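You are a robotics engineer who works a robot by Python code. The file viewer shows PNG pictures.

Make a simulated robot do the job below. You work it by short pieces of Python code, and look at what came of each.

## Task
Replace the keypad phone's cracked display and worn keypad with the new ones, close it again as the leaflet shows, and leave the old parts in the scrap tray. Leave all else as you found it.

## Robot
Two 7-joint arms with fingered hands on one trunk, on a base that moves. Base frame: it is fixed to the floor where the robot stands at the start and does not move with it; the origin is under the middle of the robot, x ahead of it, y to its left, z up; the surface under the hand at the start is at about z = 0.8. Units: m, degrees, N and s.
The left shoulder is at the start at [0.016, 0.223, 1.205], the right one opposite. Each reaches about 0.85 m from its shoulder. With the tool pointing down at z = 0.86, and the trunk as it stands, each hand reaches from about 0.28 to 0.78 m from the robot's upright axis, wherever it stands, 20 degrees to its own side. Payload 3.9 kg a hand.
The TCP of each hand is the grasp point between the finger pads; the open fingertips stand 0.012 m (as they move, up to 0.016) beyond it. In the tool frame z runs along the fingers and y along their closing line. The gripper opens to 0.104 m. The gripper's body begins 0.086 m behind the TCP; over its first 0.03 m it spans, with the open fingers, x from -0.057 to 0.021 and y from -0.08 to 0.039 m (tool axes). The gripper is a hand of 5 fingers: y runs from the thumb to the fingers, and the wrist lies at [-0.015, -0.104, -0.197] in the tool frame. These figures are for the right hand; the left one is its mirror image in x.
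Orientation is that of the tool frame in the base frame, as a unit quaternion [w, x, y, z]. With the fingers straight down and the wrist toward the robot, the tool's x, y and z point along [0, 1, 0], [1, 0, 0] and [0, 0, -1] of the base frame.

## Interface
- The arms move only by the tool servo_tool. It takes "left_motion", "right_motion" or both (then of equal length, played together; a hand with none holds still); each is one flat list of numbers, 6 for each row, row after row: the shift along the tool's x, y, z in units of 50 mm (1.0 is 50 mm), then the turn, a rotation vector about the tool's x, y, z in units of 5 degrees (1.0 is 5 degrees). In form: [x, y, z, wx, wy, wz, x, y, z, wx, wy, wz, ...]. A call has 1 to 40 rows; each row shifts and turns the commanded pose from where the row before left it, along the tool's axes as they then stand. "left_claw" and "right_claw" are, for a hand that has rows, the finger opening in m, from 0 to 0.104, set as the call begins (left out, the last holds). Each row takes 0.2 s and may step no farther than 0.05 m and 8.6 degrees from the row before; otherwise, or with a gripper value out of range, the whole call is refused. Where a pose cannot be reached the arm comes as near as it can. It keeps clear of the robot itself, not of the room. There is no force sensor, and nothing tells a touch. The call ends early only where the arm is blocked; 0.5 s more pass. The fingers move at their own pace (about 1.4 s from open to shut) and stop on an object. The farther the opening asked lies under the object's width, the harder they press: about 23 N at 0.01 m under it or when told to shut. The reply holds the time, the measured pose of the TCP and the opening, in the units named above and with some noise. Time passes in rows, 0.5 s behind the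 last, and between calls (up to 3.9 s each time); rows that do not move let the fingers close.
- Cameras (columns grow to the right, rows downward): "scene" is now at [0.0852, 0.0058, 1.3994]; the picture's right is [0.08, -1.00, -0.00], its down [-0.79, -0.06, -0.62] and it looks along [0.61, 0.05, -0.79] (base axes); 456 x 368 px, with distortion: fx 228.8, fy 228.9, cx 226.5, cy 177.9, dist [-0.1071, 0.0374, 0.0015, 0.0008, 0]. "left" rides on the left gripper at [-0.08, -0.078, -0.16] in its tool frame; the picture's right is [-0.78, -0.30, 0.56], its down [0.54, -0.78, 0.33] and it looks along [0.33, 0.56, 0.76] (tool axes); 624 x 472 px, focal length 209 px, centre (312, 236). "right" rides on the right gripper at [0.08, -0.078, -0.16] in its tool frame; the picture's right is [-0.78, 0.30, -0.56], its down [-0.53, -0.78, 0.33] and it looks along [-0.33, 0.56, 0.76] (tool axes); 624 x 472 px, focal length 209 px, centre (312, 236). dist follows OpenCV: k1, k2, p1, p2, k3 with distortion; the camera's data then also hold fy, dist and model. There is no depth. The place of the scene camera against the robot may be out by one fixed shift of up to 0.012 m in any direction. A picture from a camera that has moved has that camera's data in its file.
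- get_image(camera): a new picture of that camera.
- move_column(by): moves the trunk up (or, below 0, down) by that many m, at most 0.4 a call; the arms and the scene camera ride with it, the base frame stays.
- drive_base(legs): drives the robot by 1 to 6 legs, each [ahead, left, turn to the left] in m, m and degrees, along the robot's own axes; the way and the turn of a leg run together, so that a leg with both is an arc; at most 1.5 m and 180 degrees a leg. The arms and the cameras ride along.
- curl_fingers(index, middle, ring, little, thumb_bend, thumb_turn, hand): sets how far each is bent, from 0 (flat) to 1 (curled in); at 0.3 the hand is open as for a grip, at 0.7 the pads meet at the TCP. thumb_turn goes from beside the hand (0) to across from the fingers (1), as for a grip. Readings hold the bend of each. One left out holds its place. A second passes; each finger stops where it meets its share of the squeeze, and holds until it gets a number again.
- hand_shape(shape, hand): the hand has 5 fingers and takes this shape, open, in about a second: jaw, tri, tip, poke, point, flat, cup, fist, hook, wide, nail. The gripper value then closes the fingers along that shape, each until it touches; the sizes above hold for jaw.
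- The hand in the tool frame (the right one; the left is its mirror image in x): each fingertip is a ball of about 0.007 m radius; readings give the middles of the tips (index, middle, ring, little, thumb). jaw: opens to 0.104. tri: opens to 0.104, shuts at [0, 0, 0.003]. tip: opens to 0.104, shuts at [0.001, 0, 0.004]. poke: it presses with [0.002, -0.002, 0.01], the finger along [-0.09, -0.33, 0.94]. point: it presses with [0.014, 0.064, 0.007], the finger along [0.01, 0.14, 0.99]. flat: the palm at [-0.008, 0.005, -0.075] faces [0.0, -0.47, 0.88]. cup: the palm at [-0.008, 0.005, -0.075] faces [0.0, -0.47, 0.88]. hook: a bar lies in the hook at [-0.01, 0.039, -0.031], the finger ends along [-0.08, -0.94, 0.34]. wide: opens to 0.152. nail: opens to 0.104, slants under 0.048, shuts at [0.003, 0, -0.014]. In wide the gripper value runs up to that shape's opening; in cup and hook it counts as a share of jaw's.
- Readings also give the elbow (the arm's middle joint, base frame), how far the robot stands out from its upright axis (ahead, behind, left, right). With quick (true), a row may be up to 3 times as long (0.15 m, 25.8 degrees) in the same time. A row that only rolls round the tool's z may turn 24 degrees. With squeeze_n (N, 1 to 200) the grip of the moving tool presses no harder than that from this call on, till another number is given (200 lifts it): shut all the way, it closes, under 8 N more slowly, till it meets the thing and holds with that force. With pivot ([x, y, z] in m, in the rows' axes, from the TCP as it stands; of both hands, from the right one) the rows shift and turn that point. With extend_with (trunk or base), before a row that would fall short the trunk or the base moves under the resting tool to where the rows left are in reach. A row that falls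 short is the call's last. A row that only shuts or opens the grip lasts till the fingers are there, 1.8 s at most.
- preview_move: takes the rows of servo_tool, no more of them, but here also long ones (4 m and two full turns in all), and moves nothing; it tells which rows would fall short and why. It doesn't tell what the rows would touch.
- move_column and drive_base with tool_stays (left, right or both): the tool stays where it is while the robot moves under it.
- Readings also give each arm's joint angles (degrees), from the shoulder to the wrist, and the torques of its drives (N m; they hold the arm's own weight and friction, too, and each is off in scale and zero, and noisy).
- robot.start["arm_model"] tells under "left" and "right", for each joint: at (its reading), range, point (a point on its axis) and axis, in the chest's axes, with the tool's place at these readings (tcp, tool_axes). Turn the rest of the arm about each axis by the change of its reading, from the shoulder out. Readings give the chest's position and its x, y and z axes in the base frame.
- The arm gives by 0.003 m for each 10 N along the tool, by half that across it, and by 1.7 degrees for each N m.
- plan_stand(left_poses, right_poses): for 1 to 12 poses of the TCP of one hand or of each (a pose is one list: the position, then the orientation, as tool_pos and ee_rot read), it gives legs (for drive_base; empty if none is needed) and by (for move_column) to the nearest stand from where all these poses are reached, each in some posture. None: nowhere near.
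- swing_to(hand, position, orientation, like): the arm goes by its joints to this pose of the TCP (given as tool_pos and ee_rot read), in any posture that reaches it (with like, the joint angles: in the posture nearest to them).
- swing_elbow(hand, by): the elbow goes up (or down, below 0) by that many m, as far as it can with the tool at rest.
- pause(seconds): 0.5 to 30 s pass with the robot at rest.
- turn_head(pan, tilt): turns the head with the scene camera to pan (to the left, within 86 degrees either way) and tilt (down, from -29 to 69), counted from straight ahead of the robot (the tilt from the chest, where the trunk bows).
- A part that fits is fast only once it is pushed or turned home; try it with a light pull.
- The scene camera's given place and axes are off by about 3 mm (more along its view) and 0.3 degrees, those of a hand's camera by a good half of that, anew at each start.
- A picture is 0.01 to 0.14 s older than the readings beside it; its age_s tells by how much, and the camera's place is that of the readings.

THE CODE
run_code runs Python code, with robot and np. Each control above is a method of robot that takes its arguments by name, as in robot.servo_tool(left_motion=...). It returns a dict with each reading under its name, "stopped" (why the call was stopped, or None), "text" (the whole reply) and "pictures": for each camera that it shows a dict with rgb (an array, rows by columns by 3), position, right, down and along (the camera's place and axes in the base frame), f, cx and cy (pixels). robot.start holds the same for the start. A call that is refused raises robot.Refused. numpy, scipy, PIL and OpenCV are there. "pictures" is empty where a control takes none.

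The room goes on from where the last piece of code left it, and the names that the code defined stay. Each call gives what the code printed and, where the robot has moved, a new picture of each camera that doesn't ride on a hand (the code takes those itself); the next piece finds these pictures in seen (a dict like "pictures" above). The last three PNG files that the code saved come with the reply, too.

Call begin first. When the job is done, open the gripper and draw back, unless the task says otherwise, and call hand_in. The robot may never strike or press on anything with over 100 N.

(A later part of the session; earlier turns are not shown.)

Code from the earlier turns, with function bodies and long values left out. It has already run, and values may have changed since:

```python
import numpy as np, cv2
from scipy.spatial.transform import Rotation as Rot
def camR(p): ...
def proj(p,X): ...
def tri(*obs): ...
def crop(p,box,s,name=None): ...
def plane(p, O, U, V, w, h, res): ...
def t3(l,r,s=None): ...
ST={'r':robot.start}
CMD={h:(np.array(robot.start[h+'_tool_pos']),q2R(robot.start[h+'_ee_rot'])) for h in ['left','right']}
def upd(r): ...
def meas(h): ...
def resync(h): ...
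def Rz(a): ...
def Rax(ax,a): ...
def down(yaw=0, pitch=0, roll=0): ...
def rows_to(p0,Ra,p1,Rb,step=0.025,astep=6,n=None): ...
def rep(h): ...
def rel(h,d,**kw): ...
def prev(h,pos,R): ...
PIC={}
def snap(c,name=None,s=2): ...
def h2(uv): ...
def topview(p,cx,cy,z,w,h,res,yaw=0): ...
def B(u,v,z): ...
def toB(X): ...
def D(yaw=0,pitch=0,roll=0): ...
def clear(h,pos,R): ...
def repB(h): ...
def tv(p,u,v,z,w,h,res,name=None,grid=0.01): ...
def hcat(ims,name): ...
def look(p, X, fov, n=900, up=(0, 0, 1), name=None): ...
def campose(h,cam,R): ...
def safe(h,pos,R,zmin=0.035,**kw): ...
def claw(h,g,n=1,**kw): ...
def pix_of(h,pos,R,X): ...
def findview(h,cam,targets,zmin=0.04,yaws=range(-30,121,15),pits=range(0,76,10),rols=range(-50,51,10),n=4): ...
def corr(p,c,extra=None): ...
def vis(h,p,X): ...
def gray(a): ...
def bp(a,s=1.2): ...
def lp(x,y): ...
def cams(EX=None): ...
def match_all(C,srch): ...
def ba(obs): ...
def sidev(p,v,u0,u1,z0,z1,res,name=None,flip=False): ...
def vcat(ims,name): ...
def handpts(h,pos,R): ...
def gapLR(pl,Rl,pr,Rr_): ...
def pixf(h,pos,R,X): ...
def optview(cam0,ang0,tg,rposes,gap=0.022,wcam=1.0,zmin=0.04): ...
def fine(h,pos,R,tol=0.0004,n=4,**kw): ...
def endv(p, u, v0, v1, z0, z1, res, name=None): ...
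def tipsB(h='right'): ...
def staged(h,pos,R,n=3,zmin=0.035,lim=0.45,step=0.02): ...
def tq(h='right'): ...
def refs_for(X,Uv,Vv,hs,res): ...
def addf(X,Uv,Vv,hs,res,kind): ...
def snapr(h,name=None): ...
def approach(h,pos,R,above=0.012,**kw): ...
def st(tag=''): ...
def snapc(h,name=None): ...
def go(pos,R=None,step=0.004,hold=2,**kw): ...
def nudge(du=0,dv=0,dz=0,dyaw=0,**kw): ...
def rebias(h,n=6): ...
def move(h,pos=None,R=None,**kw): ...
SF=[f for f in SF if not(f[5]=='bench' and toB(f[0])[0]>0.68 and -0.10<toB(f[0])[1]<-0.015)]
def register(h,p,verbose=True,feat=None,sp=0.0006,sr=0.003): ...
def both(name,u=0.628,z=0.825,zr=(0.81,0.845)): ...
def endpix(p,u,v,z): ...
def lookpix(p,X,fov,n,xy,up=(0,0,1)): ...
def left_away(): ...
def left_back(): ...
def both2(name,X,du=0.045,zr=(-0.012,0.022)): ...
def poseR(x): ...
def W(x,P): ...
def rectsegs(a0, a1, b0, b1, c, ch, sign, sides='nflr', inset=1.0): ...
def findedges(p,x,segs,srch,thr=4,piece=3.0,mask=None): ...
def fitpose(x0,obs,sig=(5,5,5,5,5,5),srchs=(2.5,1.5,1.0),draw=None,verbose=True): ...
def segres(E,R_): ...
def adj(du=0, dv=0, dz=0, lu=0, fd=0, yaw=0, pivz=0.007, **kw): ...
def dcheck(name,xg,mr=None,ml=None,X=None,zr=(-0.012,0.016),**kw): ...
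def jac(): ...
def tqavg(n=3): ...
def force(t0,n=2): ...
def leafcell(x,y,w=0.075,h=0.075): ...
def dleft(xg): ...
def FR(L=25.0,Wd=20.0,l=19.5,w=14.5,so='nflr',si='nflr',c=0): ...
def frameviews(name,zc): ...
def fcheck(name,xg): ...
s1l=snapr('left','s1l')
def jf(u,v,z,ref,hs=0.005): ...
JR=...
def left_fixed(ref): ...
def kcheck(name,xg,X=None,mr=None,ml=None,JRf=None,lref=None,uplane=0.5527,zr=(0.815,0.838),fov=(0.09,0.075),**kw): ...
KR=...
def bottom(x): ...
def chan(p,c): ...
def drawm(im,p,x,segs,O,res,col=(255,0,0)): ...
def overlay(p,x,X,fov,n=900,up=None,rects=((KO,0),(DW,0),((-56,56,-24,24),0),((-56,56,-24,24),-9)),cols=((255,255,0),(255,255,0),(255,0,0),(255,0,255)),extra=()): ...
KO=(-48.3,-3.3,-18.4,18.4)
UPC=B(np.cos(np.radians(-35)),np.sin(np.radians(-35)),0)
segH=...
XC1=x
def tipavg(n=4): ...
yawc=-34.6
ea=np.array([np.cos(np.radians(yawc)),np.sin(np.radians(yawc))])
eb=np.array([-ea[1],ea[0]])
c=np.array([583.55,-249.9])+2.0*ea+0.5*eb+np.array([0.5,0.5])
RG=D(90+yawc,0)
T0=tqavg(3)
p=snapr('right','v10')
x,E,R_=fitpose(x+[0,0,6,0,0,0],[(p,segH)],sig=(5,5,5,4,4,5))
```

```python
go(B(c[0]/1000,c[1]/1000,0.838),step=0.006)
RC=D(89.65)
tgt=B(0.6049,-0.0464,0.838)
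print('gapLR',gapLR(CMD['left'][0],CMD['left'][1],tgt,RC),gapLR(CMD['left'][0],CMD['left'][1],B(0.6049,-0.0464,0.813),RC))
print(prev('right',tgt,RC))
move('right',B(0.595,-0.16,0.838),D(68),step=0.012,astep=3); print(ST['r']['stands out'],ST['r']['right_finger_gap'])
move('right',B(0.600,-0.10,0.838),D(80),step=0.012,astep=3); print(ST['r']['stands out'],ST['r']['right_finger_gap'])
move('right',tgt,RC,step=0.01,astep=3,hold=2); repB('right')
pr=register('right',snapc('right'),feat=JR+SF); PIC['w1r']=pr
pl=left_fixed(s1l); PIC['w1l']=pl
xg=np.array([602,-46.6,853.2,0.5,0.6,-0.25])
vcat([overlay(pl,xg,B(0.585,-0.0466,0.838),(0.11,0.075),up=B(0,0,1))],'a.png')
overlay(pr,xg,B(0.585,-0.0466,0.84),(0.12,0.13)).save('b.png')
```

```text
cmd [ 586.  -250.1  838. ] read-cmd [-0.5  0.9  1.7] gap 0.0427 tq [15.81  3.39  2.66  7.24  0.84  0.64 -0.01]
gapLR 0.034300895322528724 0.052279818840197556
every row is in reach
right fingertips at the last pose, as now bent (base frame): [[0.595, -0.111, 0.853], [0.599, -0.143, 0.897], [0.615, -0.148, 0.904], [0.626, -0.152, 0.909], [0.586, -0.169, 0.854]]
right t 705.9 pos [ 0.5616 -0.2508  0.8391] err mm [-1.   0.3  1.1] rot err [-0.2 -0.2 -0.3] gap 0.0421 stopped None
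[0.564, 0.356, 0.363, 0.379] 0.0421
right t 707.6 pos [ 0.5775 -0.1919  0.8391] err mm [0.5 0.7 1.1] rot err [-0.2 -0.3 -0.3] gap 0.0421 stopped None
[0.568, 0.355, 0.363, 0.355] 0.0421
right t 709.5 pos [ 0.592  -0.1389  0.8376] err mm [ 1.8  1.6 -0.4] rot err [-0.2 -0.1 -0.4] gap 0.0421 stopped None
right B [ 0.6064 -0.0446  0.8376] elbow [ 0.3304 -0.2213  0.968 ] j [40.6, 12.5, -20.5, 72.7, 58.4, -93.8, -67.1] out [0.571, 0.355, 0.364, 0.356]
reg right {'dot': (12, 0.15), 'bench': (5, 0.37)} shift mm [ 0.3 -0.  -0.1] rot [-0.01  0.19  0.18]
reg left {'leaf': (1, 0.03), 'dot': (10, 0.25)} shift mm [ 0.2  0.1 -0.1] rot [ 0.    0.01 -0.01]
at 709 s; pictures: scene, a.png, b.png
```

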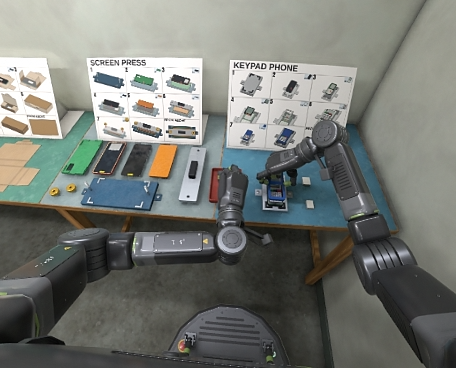

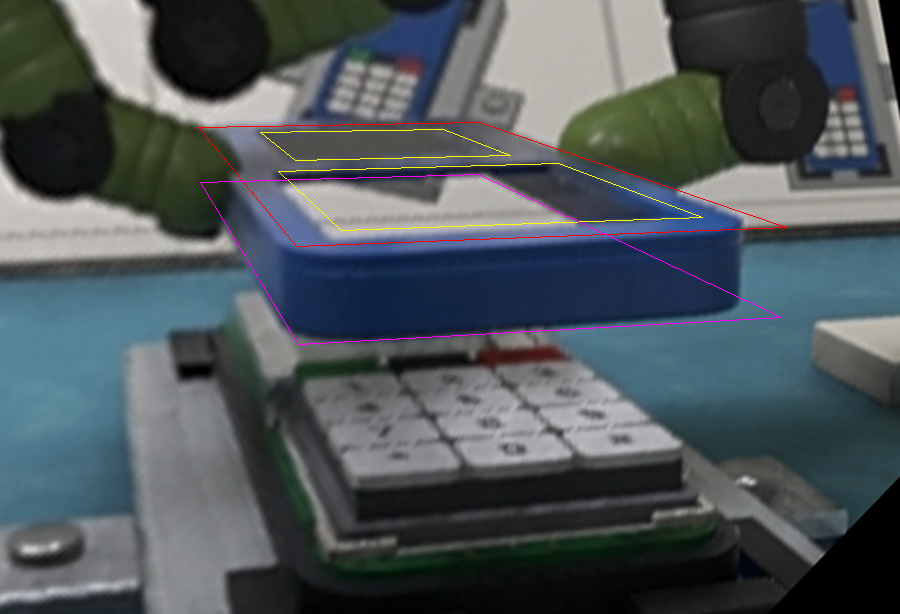

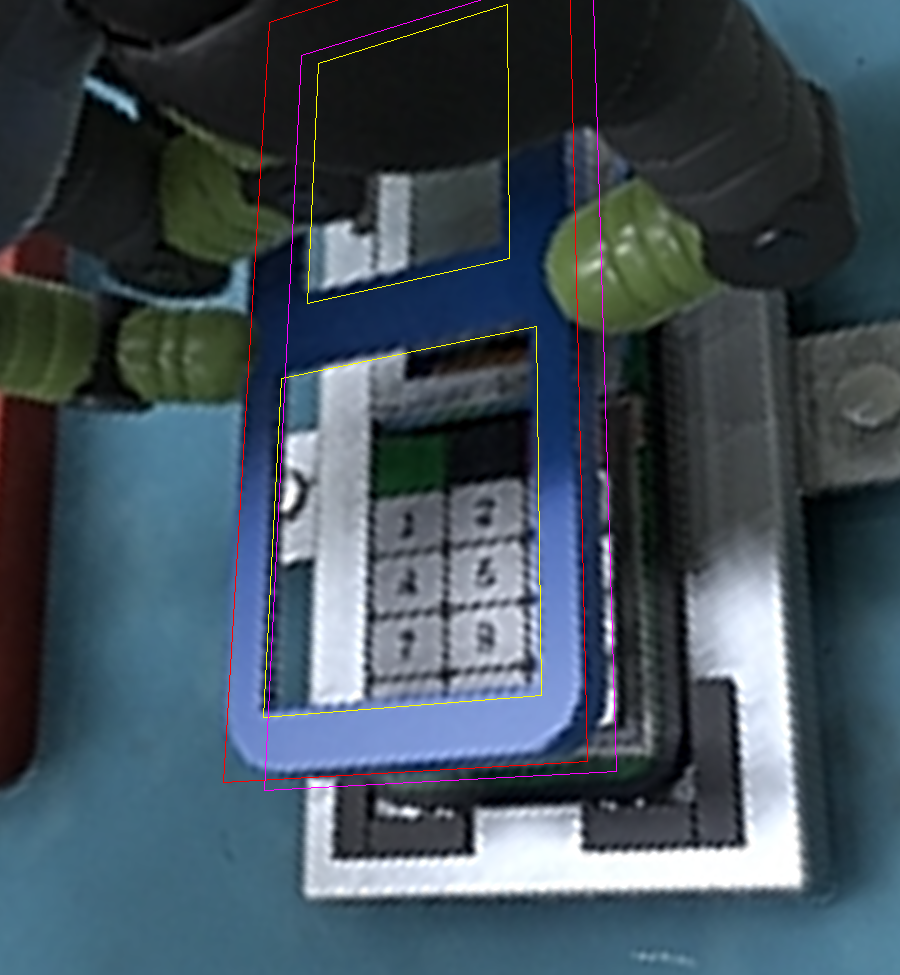

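```python
CVL=[((-56,-15,-9),(-56,15,-9),(0,0,-1),'C',-1),
     ((-46,24,-9),(-10,24,-9),(0,0,-1),'C',-1),
     ((-51.83,-23.02,-2),(-51.83,-23.02,-8),(-0.479,-0.878,0),'C',-1),
     ((-48.3,-5,0),(-48.3,16,0),(1,0,0),'C',-1)]
CVR=rectsegs(*KO,0,'C',-1,inset=1.5)+rectsegs(8,20,-15,15,0,'C',-1,sides='nr',inset=1.5)+rectsegs(-56,-10,-24,24,0,'C',1,sides='l',inset=8)
XCS=np.array([602.0,-46.6,828.25,0,0,-0.25])
def ccheck(name,xg,sig=(3,3,3,2,2,2),srchs=(1.8,1.2,0.9),draw=None):
    pr=register('right',snapc('right'),feat=JR+SF); PIC[name+'r']=pr
    pl=left_fixed(s1l); PIC[name+'l']=pl
    x,E,R_=fitpose(xg,[(pr,CVR),(pl,CVL)],sig=sig,srchs=srchs,draw=draw); segres(E,R_)
    for nm,P in [('near-bottom',(-56,0,-9)),('far-bottom',(56,0,-9)),('opening',(-25.8,0,0))]:
        print(nm,'minus seat',np.round((toB(W(x,np.array(P)))-toB(W(XCS,np.array(P))))*1000,2))
    a=look(pl,B(0.58,-0.0466,0.829),(0.1,0.06),n=1000)
    b=look(pr,B(0.58,-0.0466,0.829),(0.1,0.085),n=1000,up=B(1,0,0))
    vcat([a,b],'a.png')
    return x
x,E,R_=fitpose(xg,[(pr,CVR),(pl,CVL)],sig=(3,3,3,2,2,2),srchs=(1.8,1.2,0.9)); segres(E,R_)
nudge(0,0,-13.0)
x=ccheck('w2',x-[0,0,13,0,0,0],draw='b.png')
```

```text
pose u 603.11 v -45.83 z 853.50 | left-up 0.47 far-down 0.29 yaw 0.28 sd [0.04 0.05 0.07 0.14 0.09 0.09] [(71, 0.09), (18, 0.2)]
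{0: 0.01, 1: -0.01, 2: 0.06, 3: 0.0, 4: 0.21, 5: -0.09, 6: 0.0}
{0: -0.06, 1: 0.13}
cmd [604.9 -46.4 825. ] read-cmd [0.6 1.2 1.2] gap 0.0421 tq [19.71  0.09  4.1   7.17  0.91  0.41  0.02]
reg right {'dot': (10, 0.12), 'bench': (5, 0.24)} shift mm [ 0.2 -0.  -0.3] rot [-0.03  0.14  0.2 ]
reg left {'leaf': (1, 0.01), 'dot': (7, 0.16)} shift mm [ 0.2  0.  -0. ] rot [ 0.   -0.   -0.01]
pose u 602.96 v -46.07 z 840.46 | left-up 0.41 far-down -0.00 yaw 0.16 sd [0.03 0.05 0.06 0.14 0.08 0.09] [(72, 0.1), (22, 0.11)]
{0: -0.0, 1: 0.0, 2: 0.08, 3: -0.0, 4: -0.1, 5: -0.16, 6: -0.01}
{0: -0.03, 1: 0.03, 3: -1.29}
near-bottom minus seat [ 0.96  0.2  12.21]
far-bottom minus seat [ 0.96  1.   12.22]
opening minus seat [ 0.96  0.35 12.21]
at 711 s; pictures: scene, b.png, a.png
```

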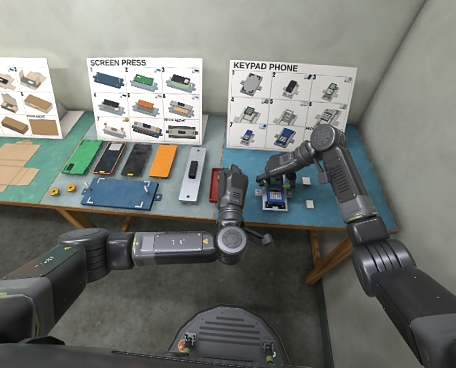

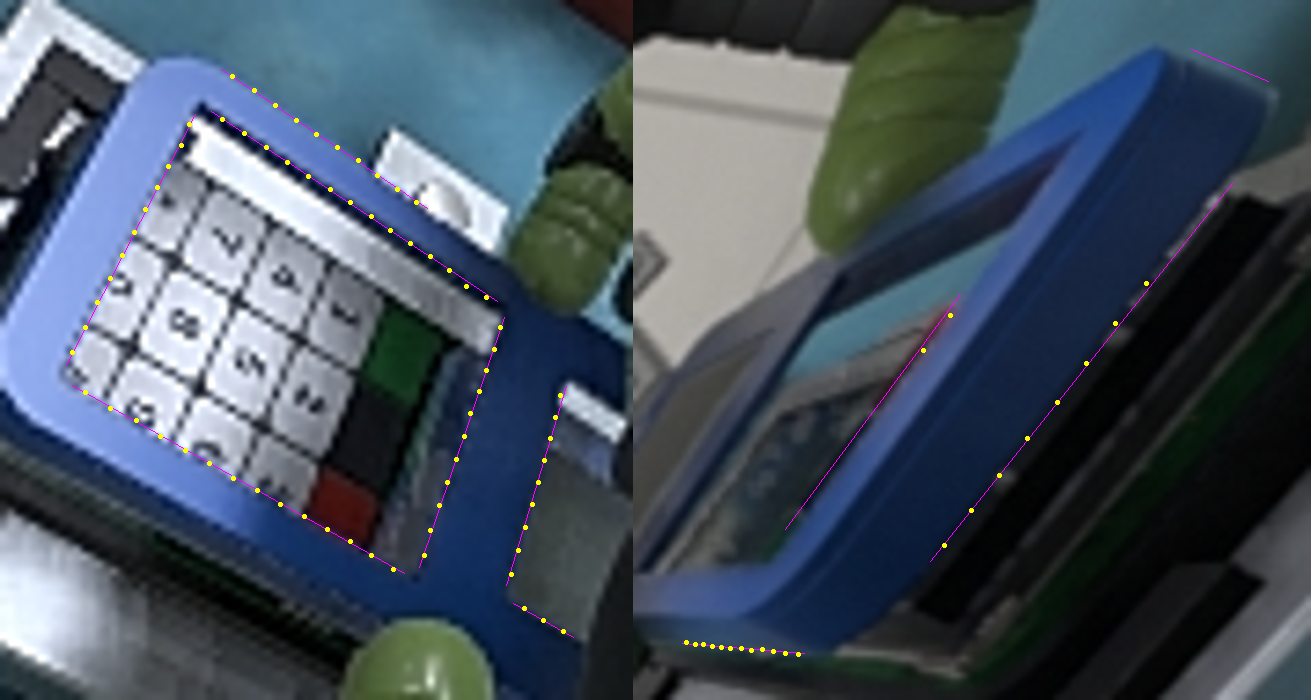

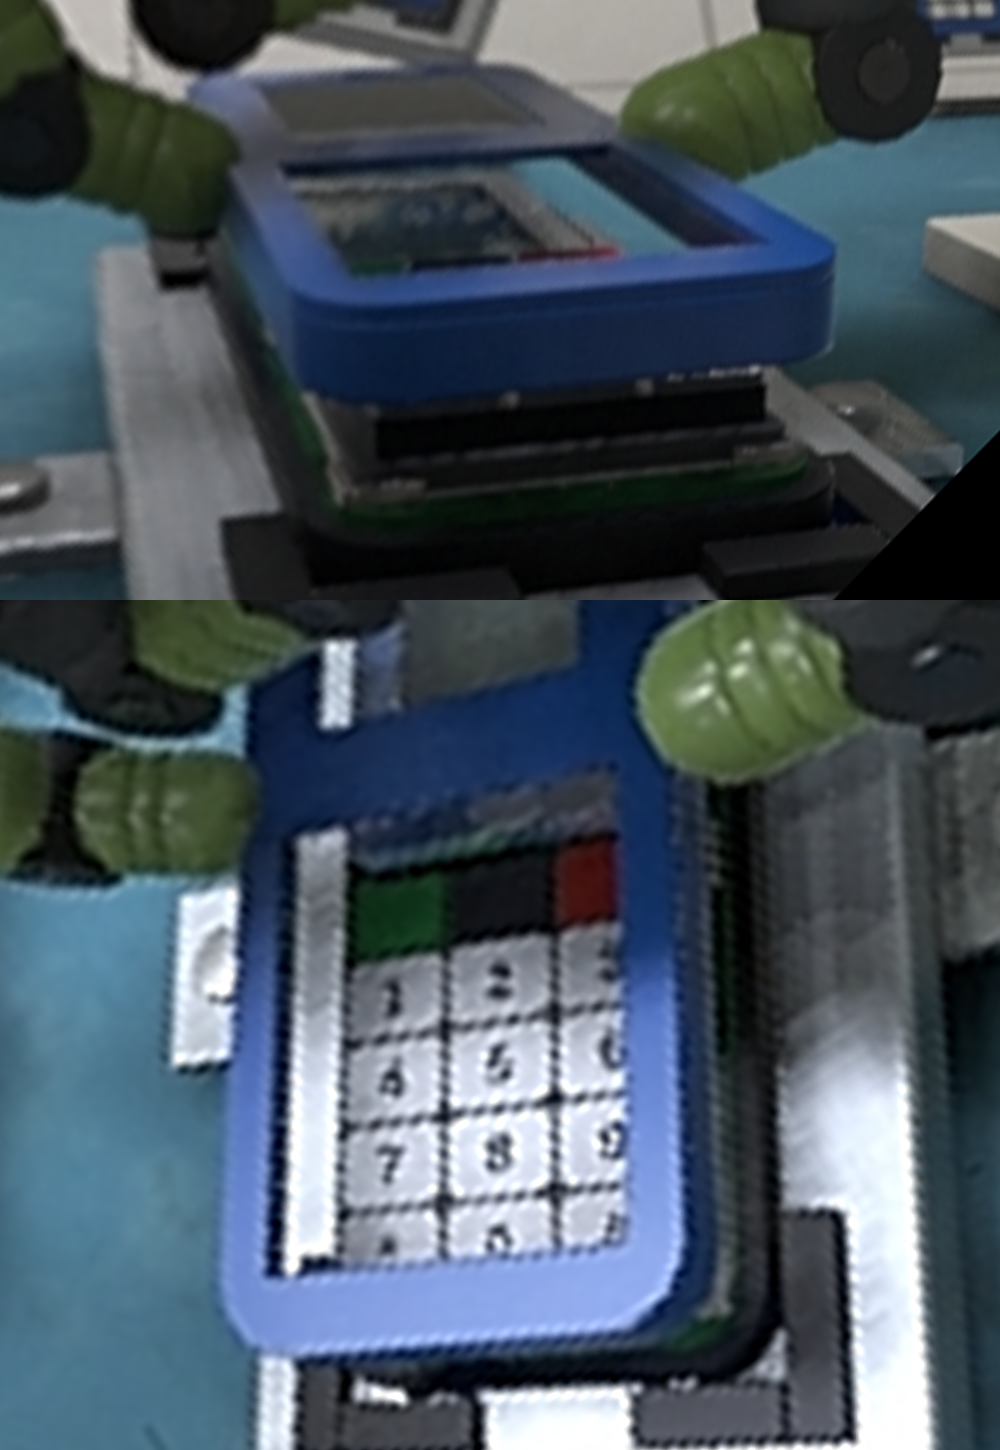

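```python
adj(du=-1.0,dv=-0.5,yaw=-0.4,lu=-0.3,pivz=0.015)
T0=tqavg(3)
nudge(0,0,-4.0,step=0.002); print(force(T0))
x=ccheck('w3',x+[-1,-0.5,-4,-0.3,0,-0.4])
KR2=[((-18,5.7,0),(12,5.7,0),(0,1,0),'g',-1),((-18,6.4,0),(12,6.4,0),(0,1,0),'g',1),((-18,-6.4,0),(12,-6.4,0),(0,1,0),'g',-1),((-18,-5.7,0),(12,-5.7,0),(0,1,0),'g',1),KR[7],KR[8],((22.2,7,0),(22.2,17,0),(1,0,0),'G',-1)]
XK2=np.array([576.05,-46.65,828.7,0,0,-0.25])
_=fitpose(XK2,[(PIC['w3r'],KR2)],sig=(2,2,0.01,0.01,0.01,2),srchs=(1.0,0.8,0.6))
```

```text
cmd [603.9 -47.  825. ] read-cmd [-0.   1.4  0.1] gap 0.0421 tq [20.2   0.4   4.02  6.2   0.92  0.4  -0.05]
cmd [603.9 -47.  821. ] read-cmd [-0.1  0.4  1.1] gap 0.0421 tq [19.98  0.33  4.06  6.77  0.85  0.44  0.  ]
[-0.1  0.   0.1]
reg right {'dot': (8, 0.25), 'bench': (5, 0.3)} shift mm [ 0.3 -1.2 -0.3] rot [ 0.16 -0.04 -0.06]
reg left {'leaf': (1, 0.01), 'dot': (8, 0.25)} shift mm [ 0.2  0.1 -0.1] rot [ 0.01 -0.   -0.01]
pose u 600.47 v -47.28 z 836.76 | left-up 0.06 far-down 1.57 yaw -1.42 sd [0.03 0.05 0.07 0.12 0.07 0.08] [(72, 0.08), (21, 0.08)]
{0: -0.04, 1: -0.29, 2: 0.04, 3: 0.07, 4: -0.04, 5: -0.01, 6: 0.09}
{0: 0.02, 1: -0.06}
near-bottom minus seat [-1.74  0.48 10.04]
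far-bottom minus seat [-1.82 -1.8   6.98]
opening minus seat [-1.51 -0.15  9.21]
pose u 575.78 v -46.54 z 828.70 | left-up 0.00 far-down 0.00 yaw 0.01 sd [0.08 0.03 0.01 0.01 0.01 0.18] [(31, 0.08)]
at 714 s; pictures: scene, a.png
```

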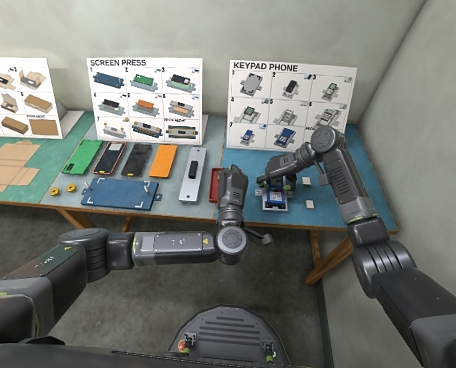

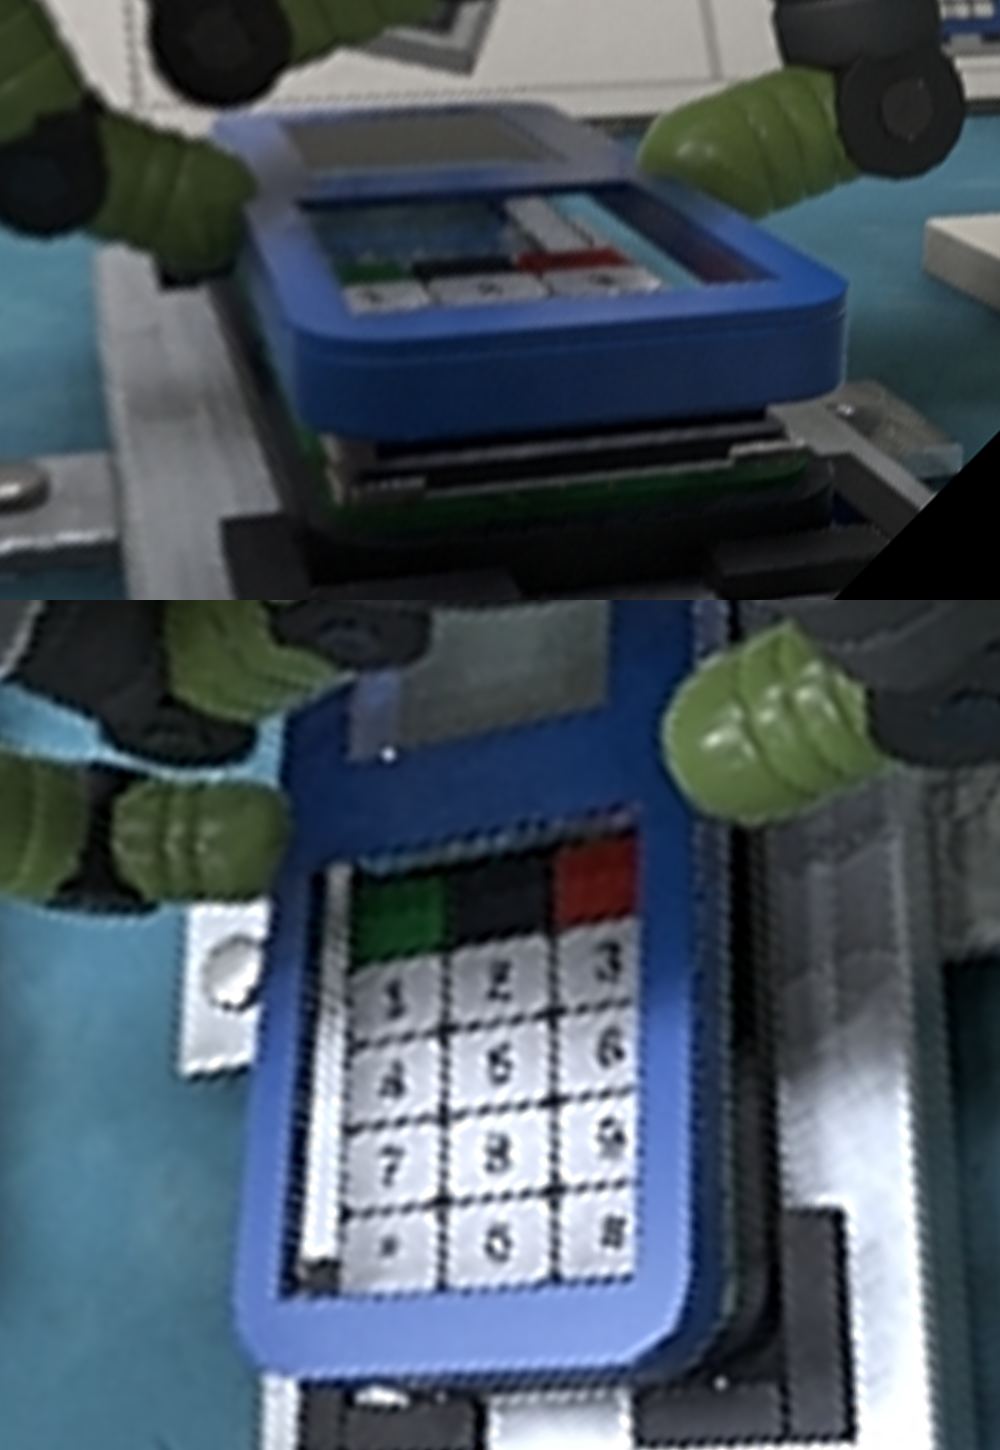

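```python
def inhand(p,x):
    Rc=camR(p); return (W(x,np.array([0,0,0.]))-p['position'])@Rc*1000, Rc.T@poseR(x)
x2=np.array([602.96,-46.07,840.46,0.41,0,0.16]); x3=x.copy()
a2,R2=inhand(PIC['w2r'],x2); a3,R3=inhand(PIC['w3r'],x3)
print(a3-a2, np.degrees(Rot.from_matrix(R2.T@R3).as_rotvec()))
uv=proj(PIC['w3r'],W(x3,np.array([-20,0,0.]))).astype(int); box=(uv[0]-70,uv[1]-70,uv[0]+80,uv[1]+60)
hcat([crop(PIC[k],box,4) for k in ['w1r','w2r','w3r']],'a.png')
for k,xx in [('w1r',x2+[0,0,13,0,0,0]),('w2r',x2),('w3r',x3)]:
    xr,_,_=fitpose(xx,[(PIC[k],CVR)],sig=(3,3,3,3,3,3),srchs=(1.8,1.2,0.9)); a,Rr_=inhand(PIC[k],xr); print(k,a,np.degrees(Rot.from_matrix(R2.T@Rr_).as_rotvec()))
print(tipavg(3))
```

```text
[-0.4801 -0.6551 -0.677 ] [ 0.0126  1.5189 -1.5395]
pose u 603.10 v -45.77 z 853.46 | left-up 0.62 far-down 0.41 yaw 0.45 sd [0.09 0.13 0.2  0.23 0.26 0.13] [(71, 0.09)]
w1r [  2.8712  25.403  180.7673] [0.1727 0.4518 0.2789]
pose u 602.88 v -46.14 z 840.62 | left-up 0.42 far-down 0.15 yaw 0.31 sd [0.09 0.13 0.2  0.24 0.25 0.13] [(72, 0.1)]
w2r [  2.9863  25.4196 180.2633] [0.0125 0.1468 0.1488]
pose u 600.54 v -47.18 z 836.59 | left-up 0.26 far-down 1.60 yaw -1.42 sd [0.1  0.14 0.22 0.24 0.25 0.13] [(72, 0.1)]
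w3r [  2.4906  24.8131 179.9775] [ 0.2136  1.5517 -1.5437]
[[0.2, 28.2, -14.0], [0.8, -28.9, -14.0]]
at 715 s; pictures: scene, a.png
```

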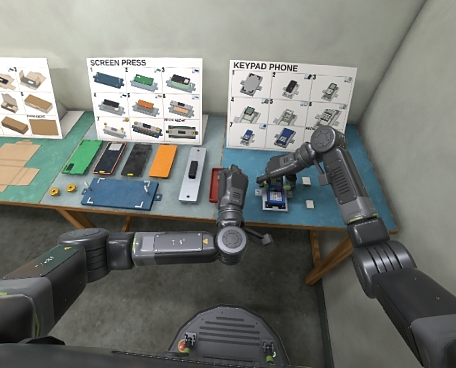

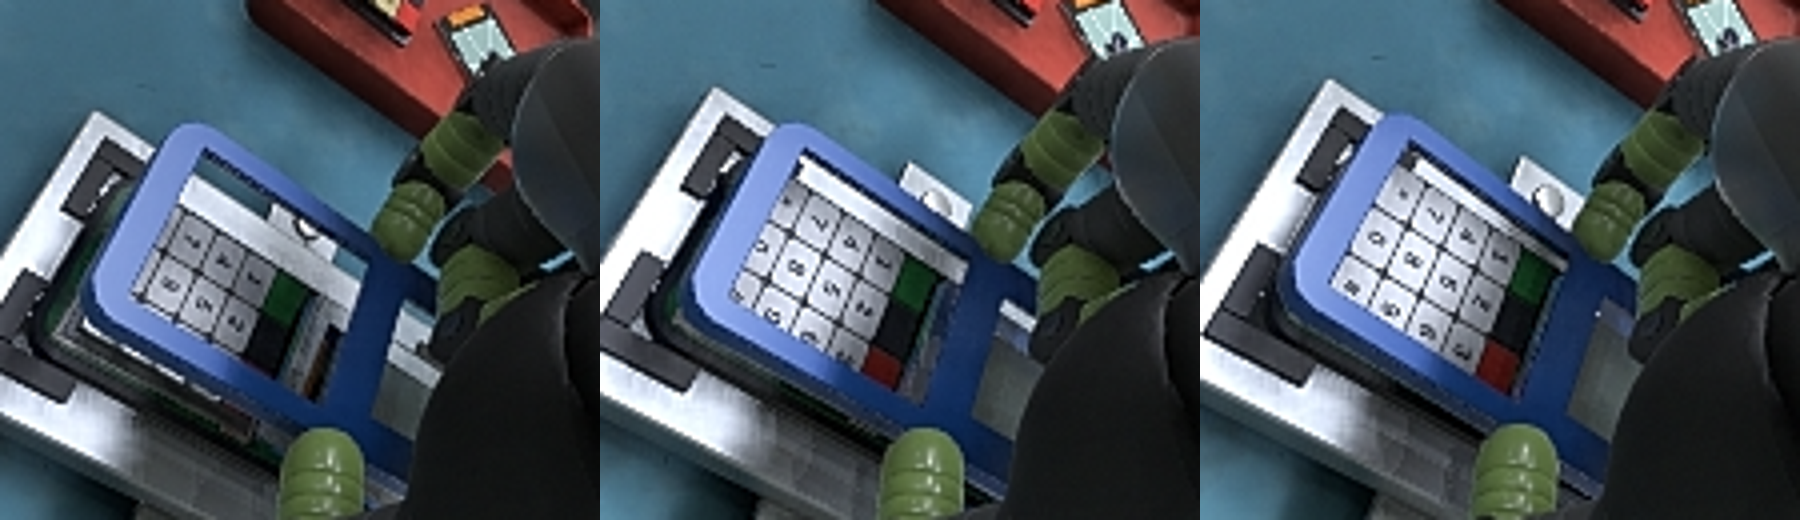

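```python
nudge(0,0,2.5,step=0.002)
adj(du=1.2,dv=0.5,yaw=1.0,fd=-1.3,pivz=0.015)
x=ccheck('w4',x3+[1.2,0.5,2.5,0,-1.3,1.0])
a,Rr_=inhand(PIC['w4r'],x); print('inhand',a,np.degrees(Rot.from_matrix(R2.T@Rr_).as_rotvec()),ST['r']['right_finger_gap'])
```

```text
cmd [603.9 -47.  823.5] read-cmd [0.6 0.5 0.5] gap 0.0422 tq [19.15  0.13  3.92  6.9   0.88  0.37  0.02]
cmd [605.4 -46.5 823.5] read-cmd [ 0.8  1.7 -0.1] gap 0.0422 tq [19.48  0.42  4.18  6.95  0.96  0.44 -0.05]
reg right {'dot': (9, 0.2), 'bench': (5, 0.33)} shift mm [ 0.3 -0.6 -0.6] rot [-0.    0.1   0.33]
reg left {'leaf': (1, 0.04), 'dot': (8, 0.14)} shift mm [0. 0. 0.] rot [0.01 0.   0.  ]
pose u 602.67 v -46.54 z 838.82 | left-up 0.05 far-down -0.49 yaw -0.02 sd [0.03 0.05 0.07 0.13 0.08 0.08] [(72, 0.1), (22, 0.17)]
{0: -0.01, 1: 0.09, 2: 0.07, 3: 0.1, 4: 0.02, 5: -0.09, 6: 0.1}
{0: 0.06, 1: 0.02}
near-bottom minus seat [ 0.75 -0.16 10.09]
far-bottom minus seat [ 0.75  0.3  11.05]
opening minus seat [ 0.67 -0.04 10.35]
inhand [  2.8946  25.1051 180.1203] [-0.1217  0.7027 -0.7022] 0.0422
at 716 s; pictures: scene, a.png
```

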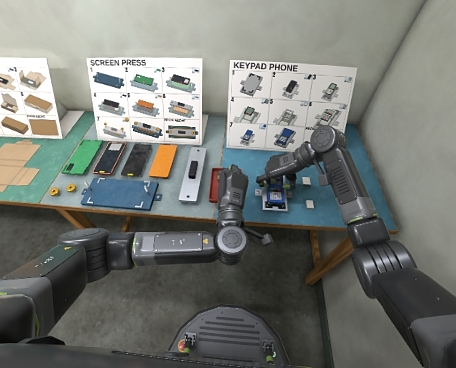

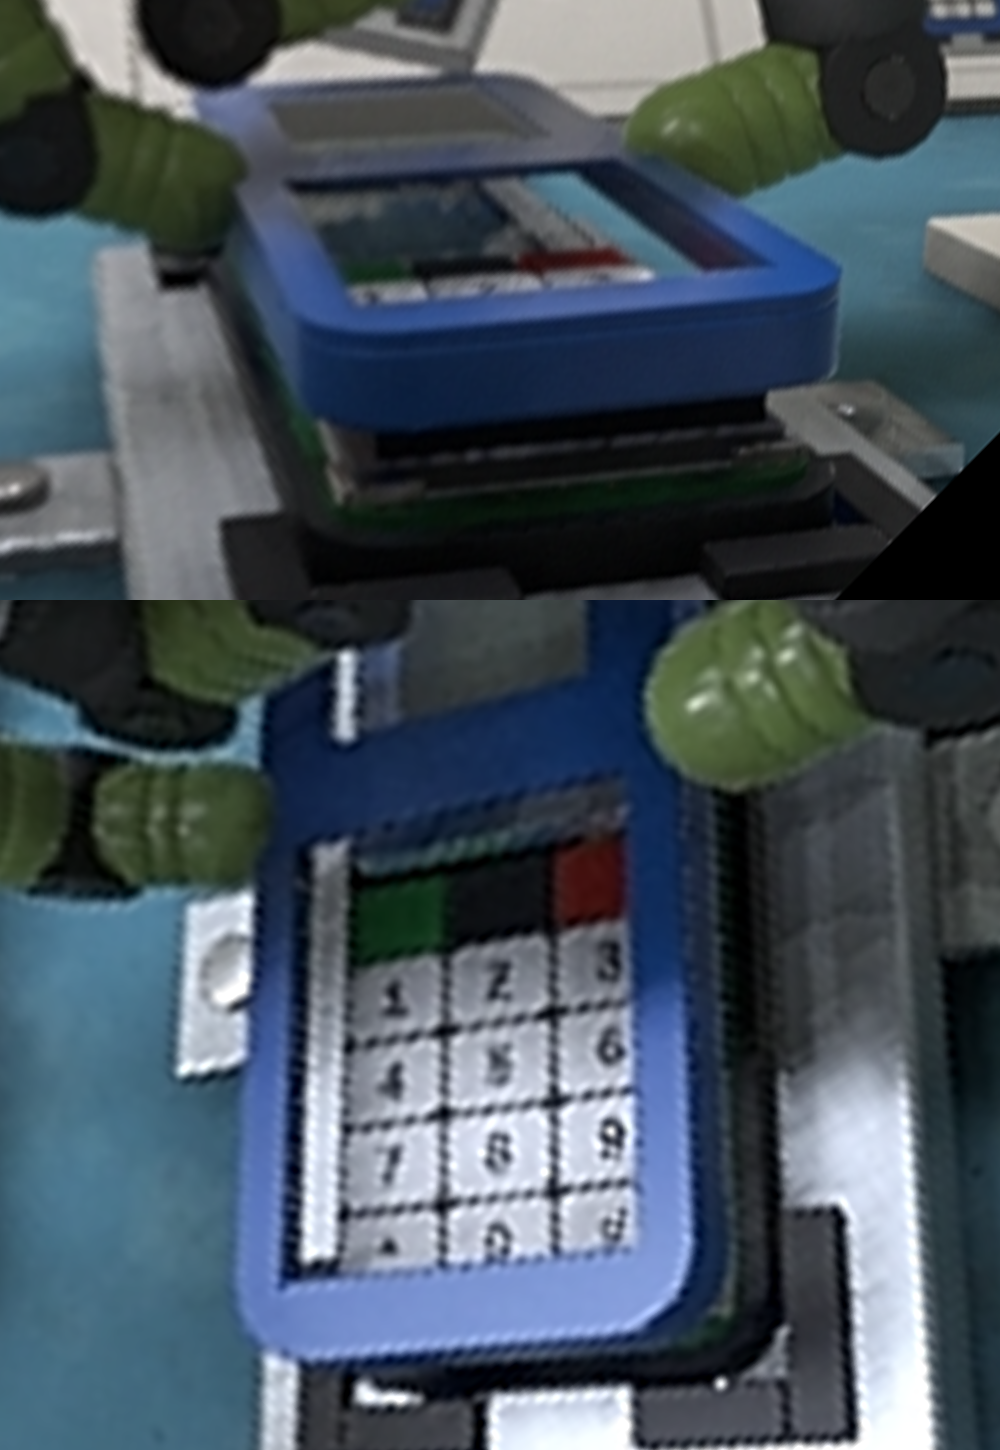

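```python
T0=tqavg(3)
nudge(-0.5,0,0); nudge(0,0,-2.0,step=0.001); print(force(T0))
x=ccheck('w5',x+[-0.5,0,-2,0,0,0])
a,Rr_=inhand(PIC['w5r'],x); print('inhand',a,np.degrees(Rot.from_matrix(R2.T@Rr_).as_rotvec()),ST['r']['right_finger_gap'])
```

```text
cmd [604.9 -46.5 823.5] read-cmd [ 1.3  1.6 -0. ] gap 0.0422 tq [19.89 -0.02  3.99  6.68  0.89  0.45 -0.01]
cmd [604.9 -46.5 821.5] read-cmd [0.2 0.6 1. ] gap 0.0422 tq [19.81  0.43  4.08  6.97  0.89  0.45 -0.03]
[-0.1  0.1 -0. ]
reg right {'dot': (9, 0.27), 'bench': (5, 0.33)} shift mm [ 0.4 -1.  -0.5] rot [-0.08  0.11  0.3 ]
reg left {'leaf': (1, 0.01), 'dot': (7, 0.23)} shift mm [ 0.1  0.  -0. ] rot [ 0.  0. -0.]
pose u 602.40 v -47.29 z 837.00 | left-up -0.26 far-down -0.31 yaw 0.26 sd [0.03 0.05 0.07 0.13 0.07 0.08] [(71, 0.1), (22, 0.1)]
{0: 0.0, 1: 0.09, 2: 0.08, 3: 0.09, 4: 0.01, 5: -0.09, 6: 0.1}
{0: 0.0, 1: 0.06}
near-bottom minus seat [ 0.45 -1.22  8.45]
far-bottom minus seat [ 0.44 -0.23  9.06]
opening minus seat [ 0.4  -0.92  8.61]
inhand [  2.8587  25.1249 179.9939] [-0.3572  0.9257 -0.4065] 0.0421
at 719 s; pictures: scene, a.png
```

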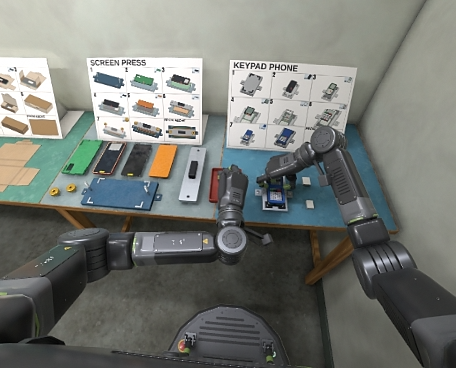

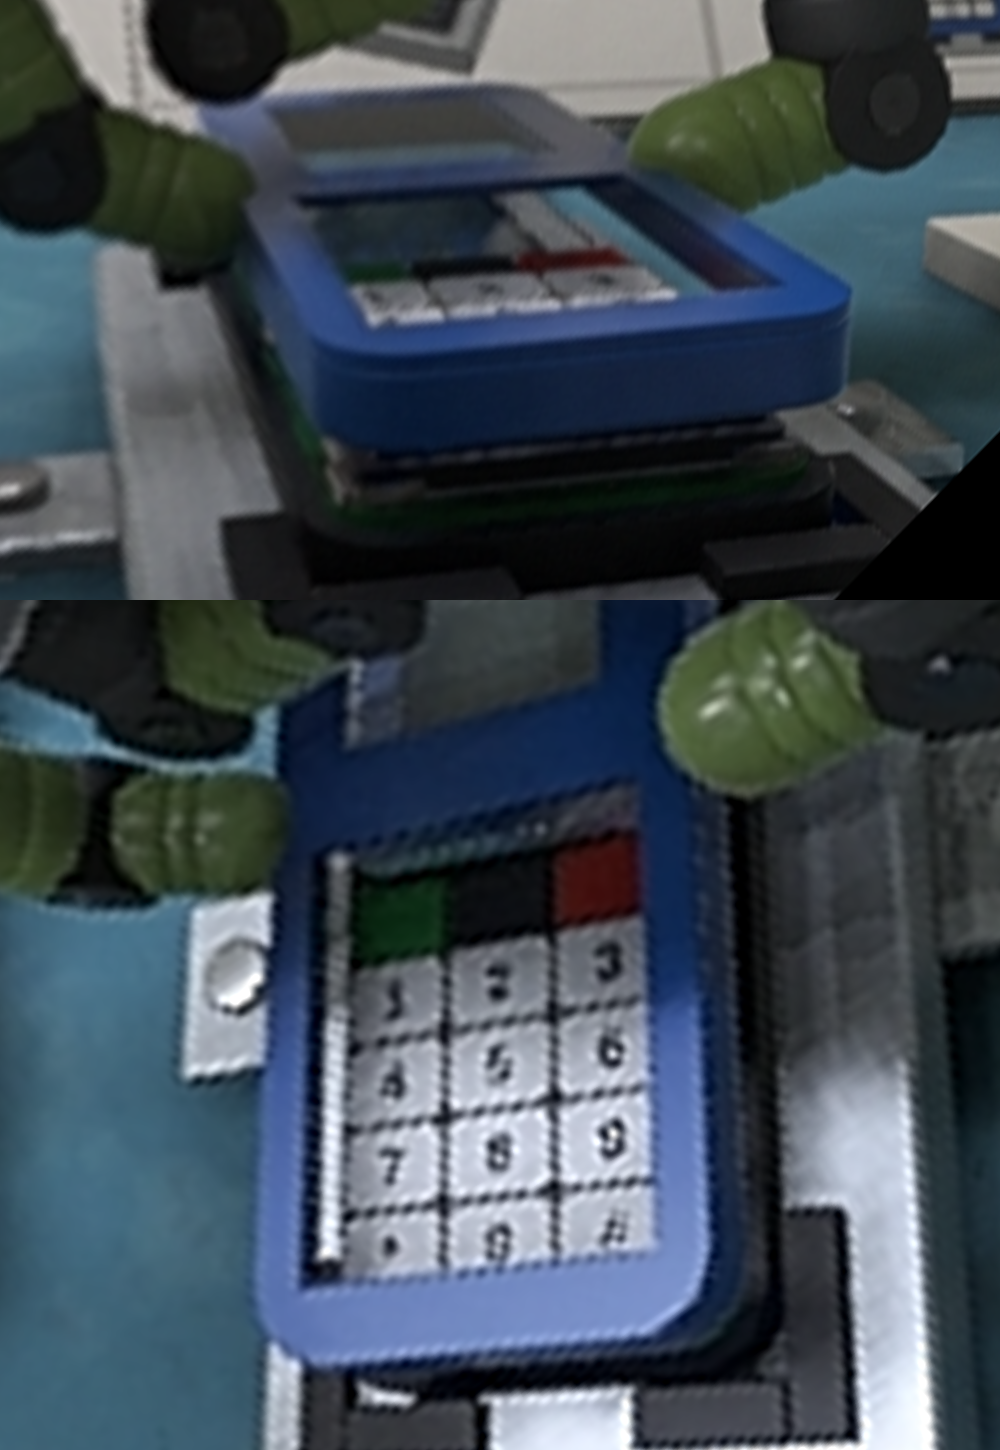

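```python
adj(du=-0.2,dv=1.1,yaw=-0.3,pivz=0.015)
nudge(0,0,-1.5,step=0.001); print(force(T0))
x=ccheck('w6',x+[-0.2,0.8,-1.5,0,0,-0.3])
a,Rr_=inhand(PIC['w6r'],x); print('inhand',a,np.degrees(Rot.from_matrix(R2.T@Rr_).as_rotvec()),ST['r']['right_finger_gap'])
```

```text
cmd [604.7 -45.4 821.5] read-cmd [-1.1  1.  -1.6] gap 0.0421 tq [20.    0.06  4.12  6.6   0.85  0.44 -0.04]
cmd [604.7 -45.4 820. ] read-cmd [0.2 1.1 0.4] gap 0.0421 tq [19.31  0.18  4.18  6.92  0.84  0.31  0.  ]
[0.2 0.1 0.3]
reg right {'dot': (10, 0.24), 'bench': (5, 0.29)} shift mm [ 0.5 -1.2 -0.3] rot [0.03 0.04 0.1 ]
reg left {'leaf': (1, 0.07), 'dot': (7, 0.3)} shift mm [0.2 0.1 0. ] rot [ 0.01  0.01 -0.  ]
pose u 601.85 v -46.33 z 835.52 | left-up 0.88 far-down -0.15 yaw 1.12 sd [0.03 0.06 0.08 0.14 0.1  0.1 ] [(71, 0.11), (21, 0.72)]
{0: -0.0, 1: -0.1, 2: 0.01, 3: 0.11, 4: 0.01, 5: 0.01, 6: 0.01}
{1: -1.13, 2: -0.07, 3: -0.34}
near-bottom minus seat [-0.12 -0.93  7.12]
far-bottom minus seat [-0.14  1.75  7.41]
opening minus seat [-0.15 -0.35  7.2 ]
inhand [  2.5704  25.3141 179.9413] [0.8176 1.121  0.5121] 0.0421
at 721 s; pictures: scene, a.png
```

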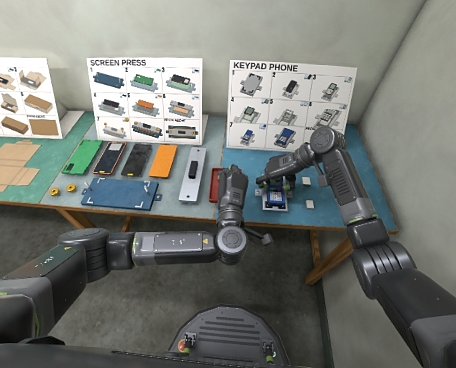

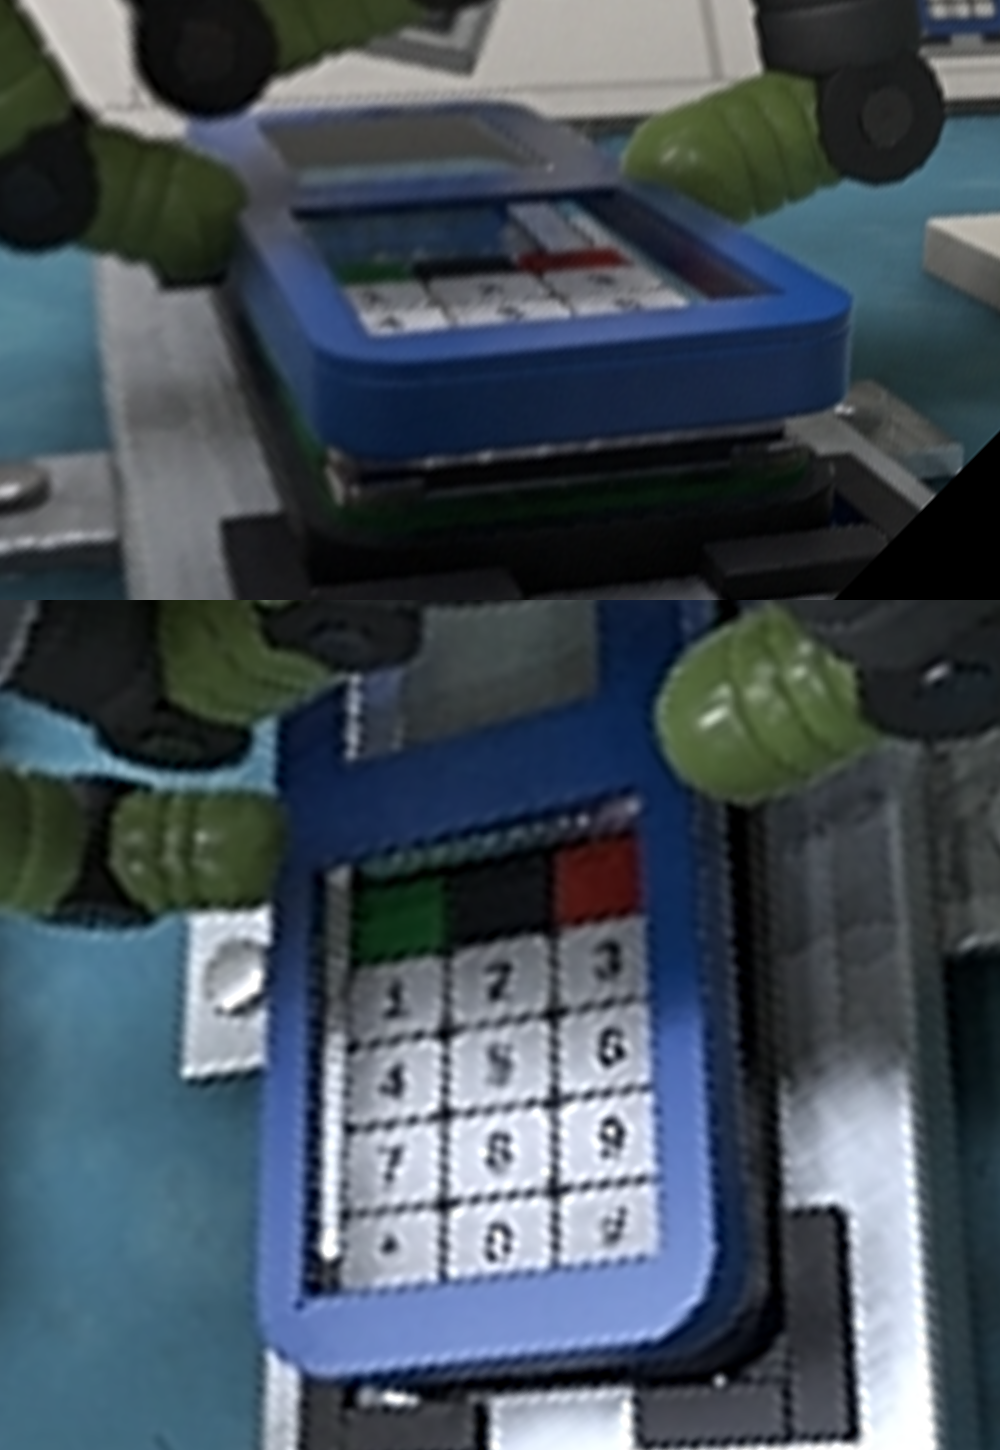

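```python
for k in ['w2r','w3r','w4r','w5r','w6r']:
    _=fitpose(XK2,[(PIC[k],KR2)],sig=(2,2,0.01,0.01,0.01,2),srchs=(1.0,0.8,0.6))
for i in range(4):
    move('right',hold=2,quiet=True)
    p=register('right',snapc('right'),feat=JR+SF,verbose=False)
    xr,_,_=fitpose(x,[(p,CVR)],sig=(3,3,3,3,3,3),srchs=(1.8,1.2,0.9)); a,Rr_=inhand(p,xr); print('   ',a,np.degrees(Rot.from_matrix(R2.T@Rr_).as_rotvec()),ST['r']['right_finger_gap'],ST['r']['right_bend'])
vcat([endv(PIC[k],0.548,-0.015,-0.078,0.814,0.84,0.00006) for k in ['w1l','w5l','w6l']],'a.png')
```

```text
pose u 575.89 v -46.61 z 828.70 | left-up 0.00 far-down 0.00 yaw -0.11 sd [0.08 0.04 0.01 0.01 0.01 0.19] [(35, 0.15)]
pose u 575.78 v -46.54 z 828.70 | left-up 0.00 far-down 0.00 yaw 0.01 sd [0.08 0.03 0.01 0.01 0.01 0.18] [(31, 0.08)]
pose u 575.81 v -46.56 z 828.70 | left-up 0.00 far-down 0.00 yaw 0.04 sd [0.09 0.03 0.01 0.01 0.01 0.18] [(31, 0.12)]
pose u 575.70 v -46.60 z 828.70 | left-up 0.00 far-down 0.00 yaw -0.06 sd [0.09 0.03 0.01 0.01 0.01 0.18] [(30, 0.1)]
pose u 575.82 v -46.62 z 828.70 | left-up 0.00 far-down 0.00 yaw -0.02 sd [0.09 0.03 0.01 0.01 0.01 0.18] [(31, 0.08)]
pose u 601.51 v -46.66 z 836.13 | left-up 0.38 far-down 0.83 yaw 1.55 sd [0.1  0.13 0.2  0.23 0.23 0.12] [(72, 0.09)]
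    [  2.5345  25.2129 179.244 ] [0.3076 2.0995 0.9324] 0.0421 [0.64, 1.0, 1.0, 1.0, 0.41, 1.0]
pose u 601.56 v -46.60 z 835.70 | left-up 0.50 far-down 0.68 yaw 1.47 sd [0.1  0.13 0.2  0.23 0.23 0.12] [(71, 0.1)]
    [  2.5306  25.1991 179.4751] [0.45   1.9372 0.8591] 0.0421 [0.64, 1.0, 1.0, 1.0, 0.41, 1.0]
pose u 601.63 v -46.53 z 835.62 | left-up 0.73 far-down 0.48 yaw 1.48 sd [0.09 0.13 0.19 0.23 0.23 0.12] [(71, 0.09)]
    [  2.5496  25.1936 179.6445] [0.6859 1.7133 0.8669] 0.0421 [0.64, 1.0, 1.0, 1.0, 0.41, 1.0]
pose u 601.37 v -46.55 z 835.45 | left-up 0.64 far-down -0.14 yaw -0.71 sd [0.09 0.12 0.18 0.22 0.24 0.12] [(72, 0.09)]
    [  2.2951  25.0858 179.5449] [ 0.5764  1.0989 -1.3179] 0.0418 [0.63, 1.0, 1.0, 1.0, 0.41, 1.0]
at 724 s; pictures: scene, a.png
```

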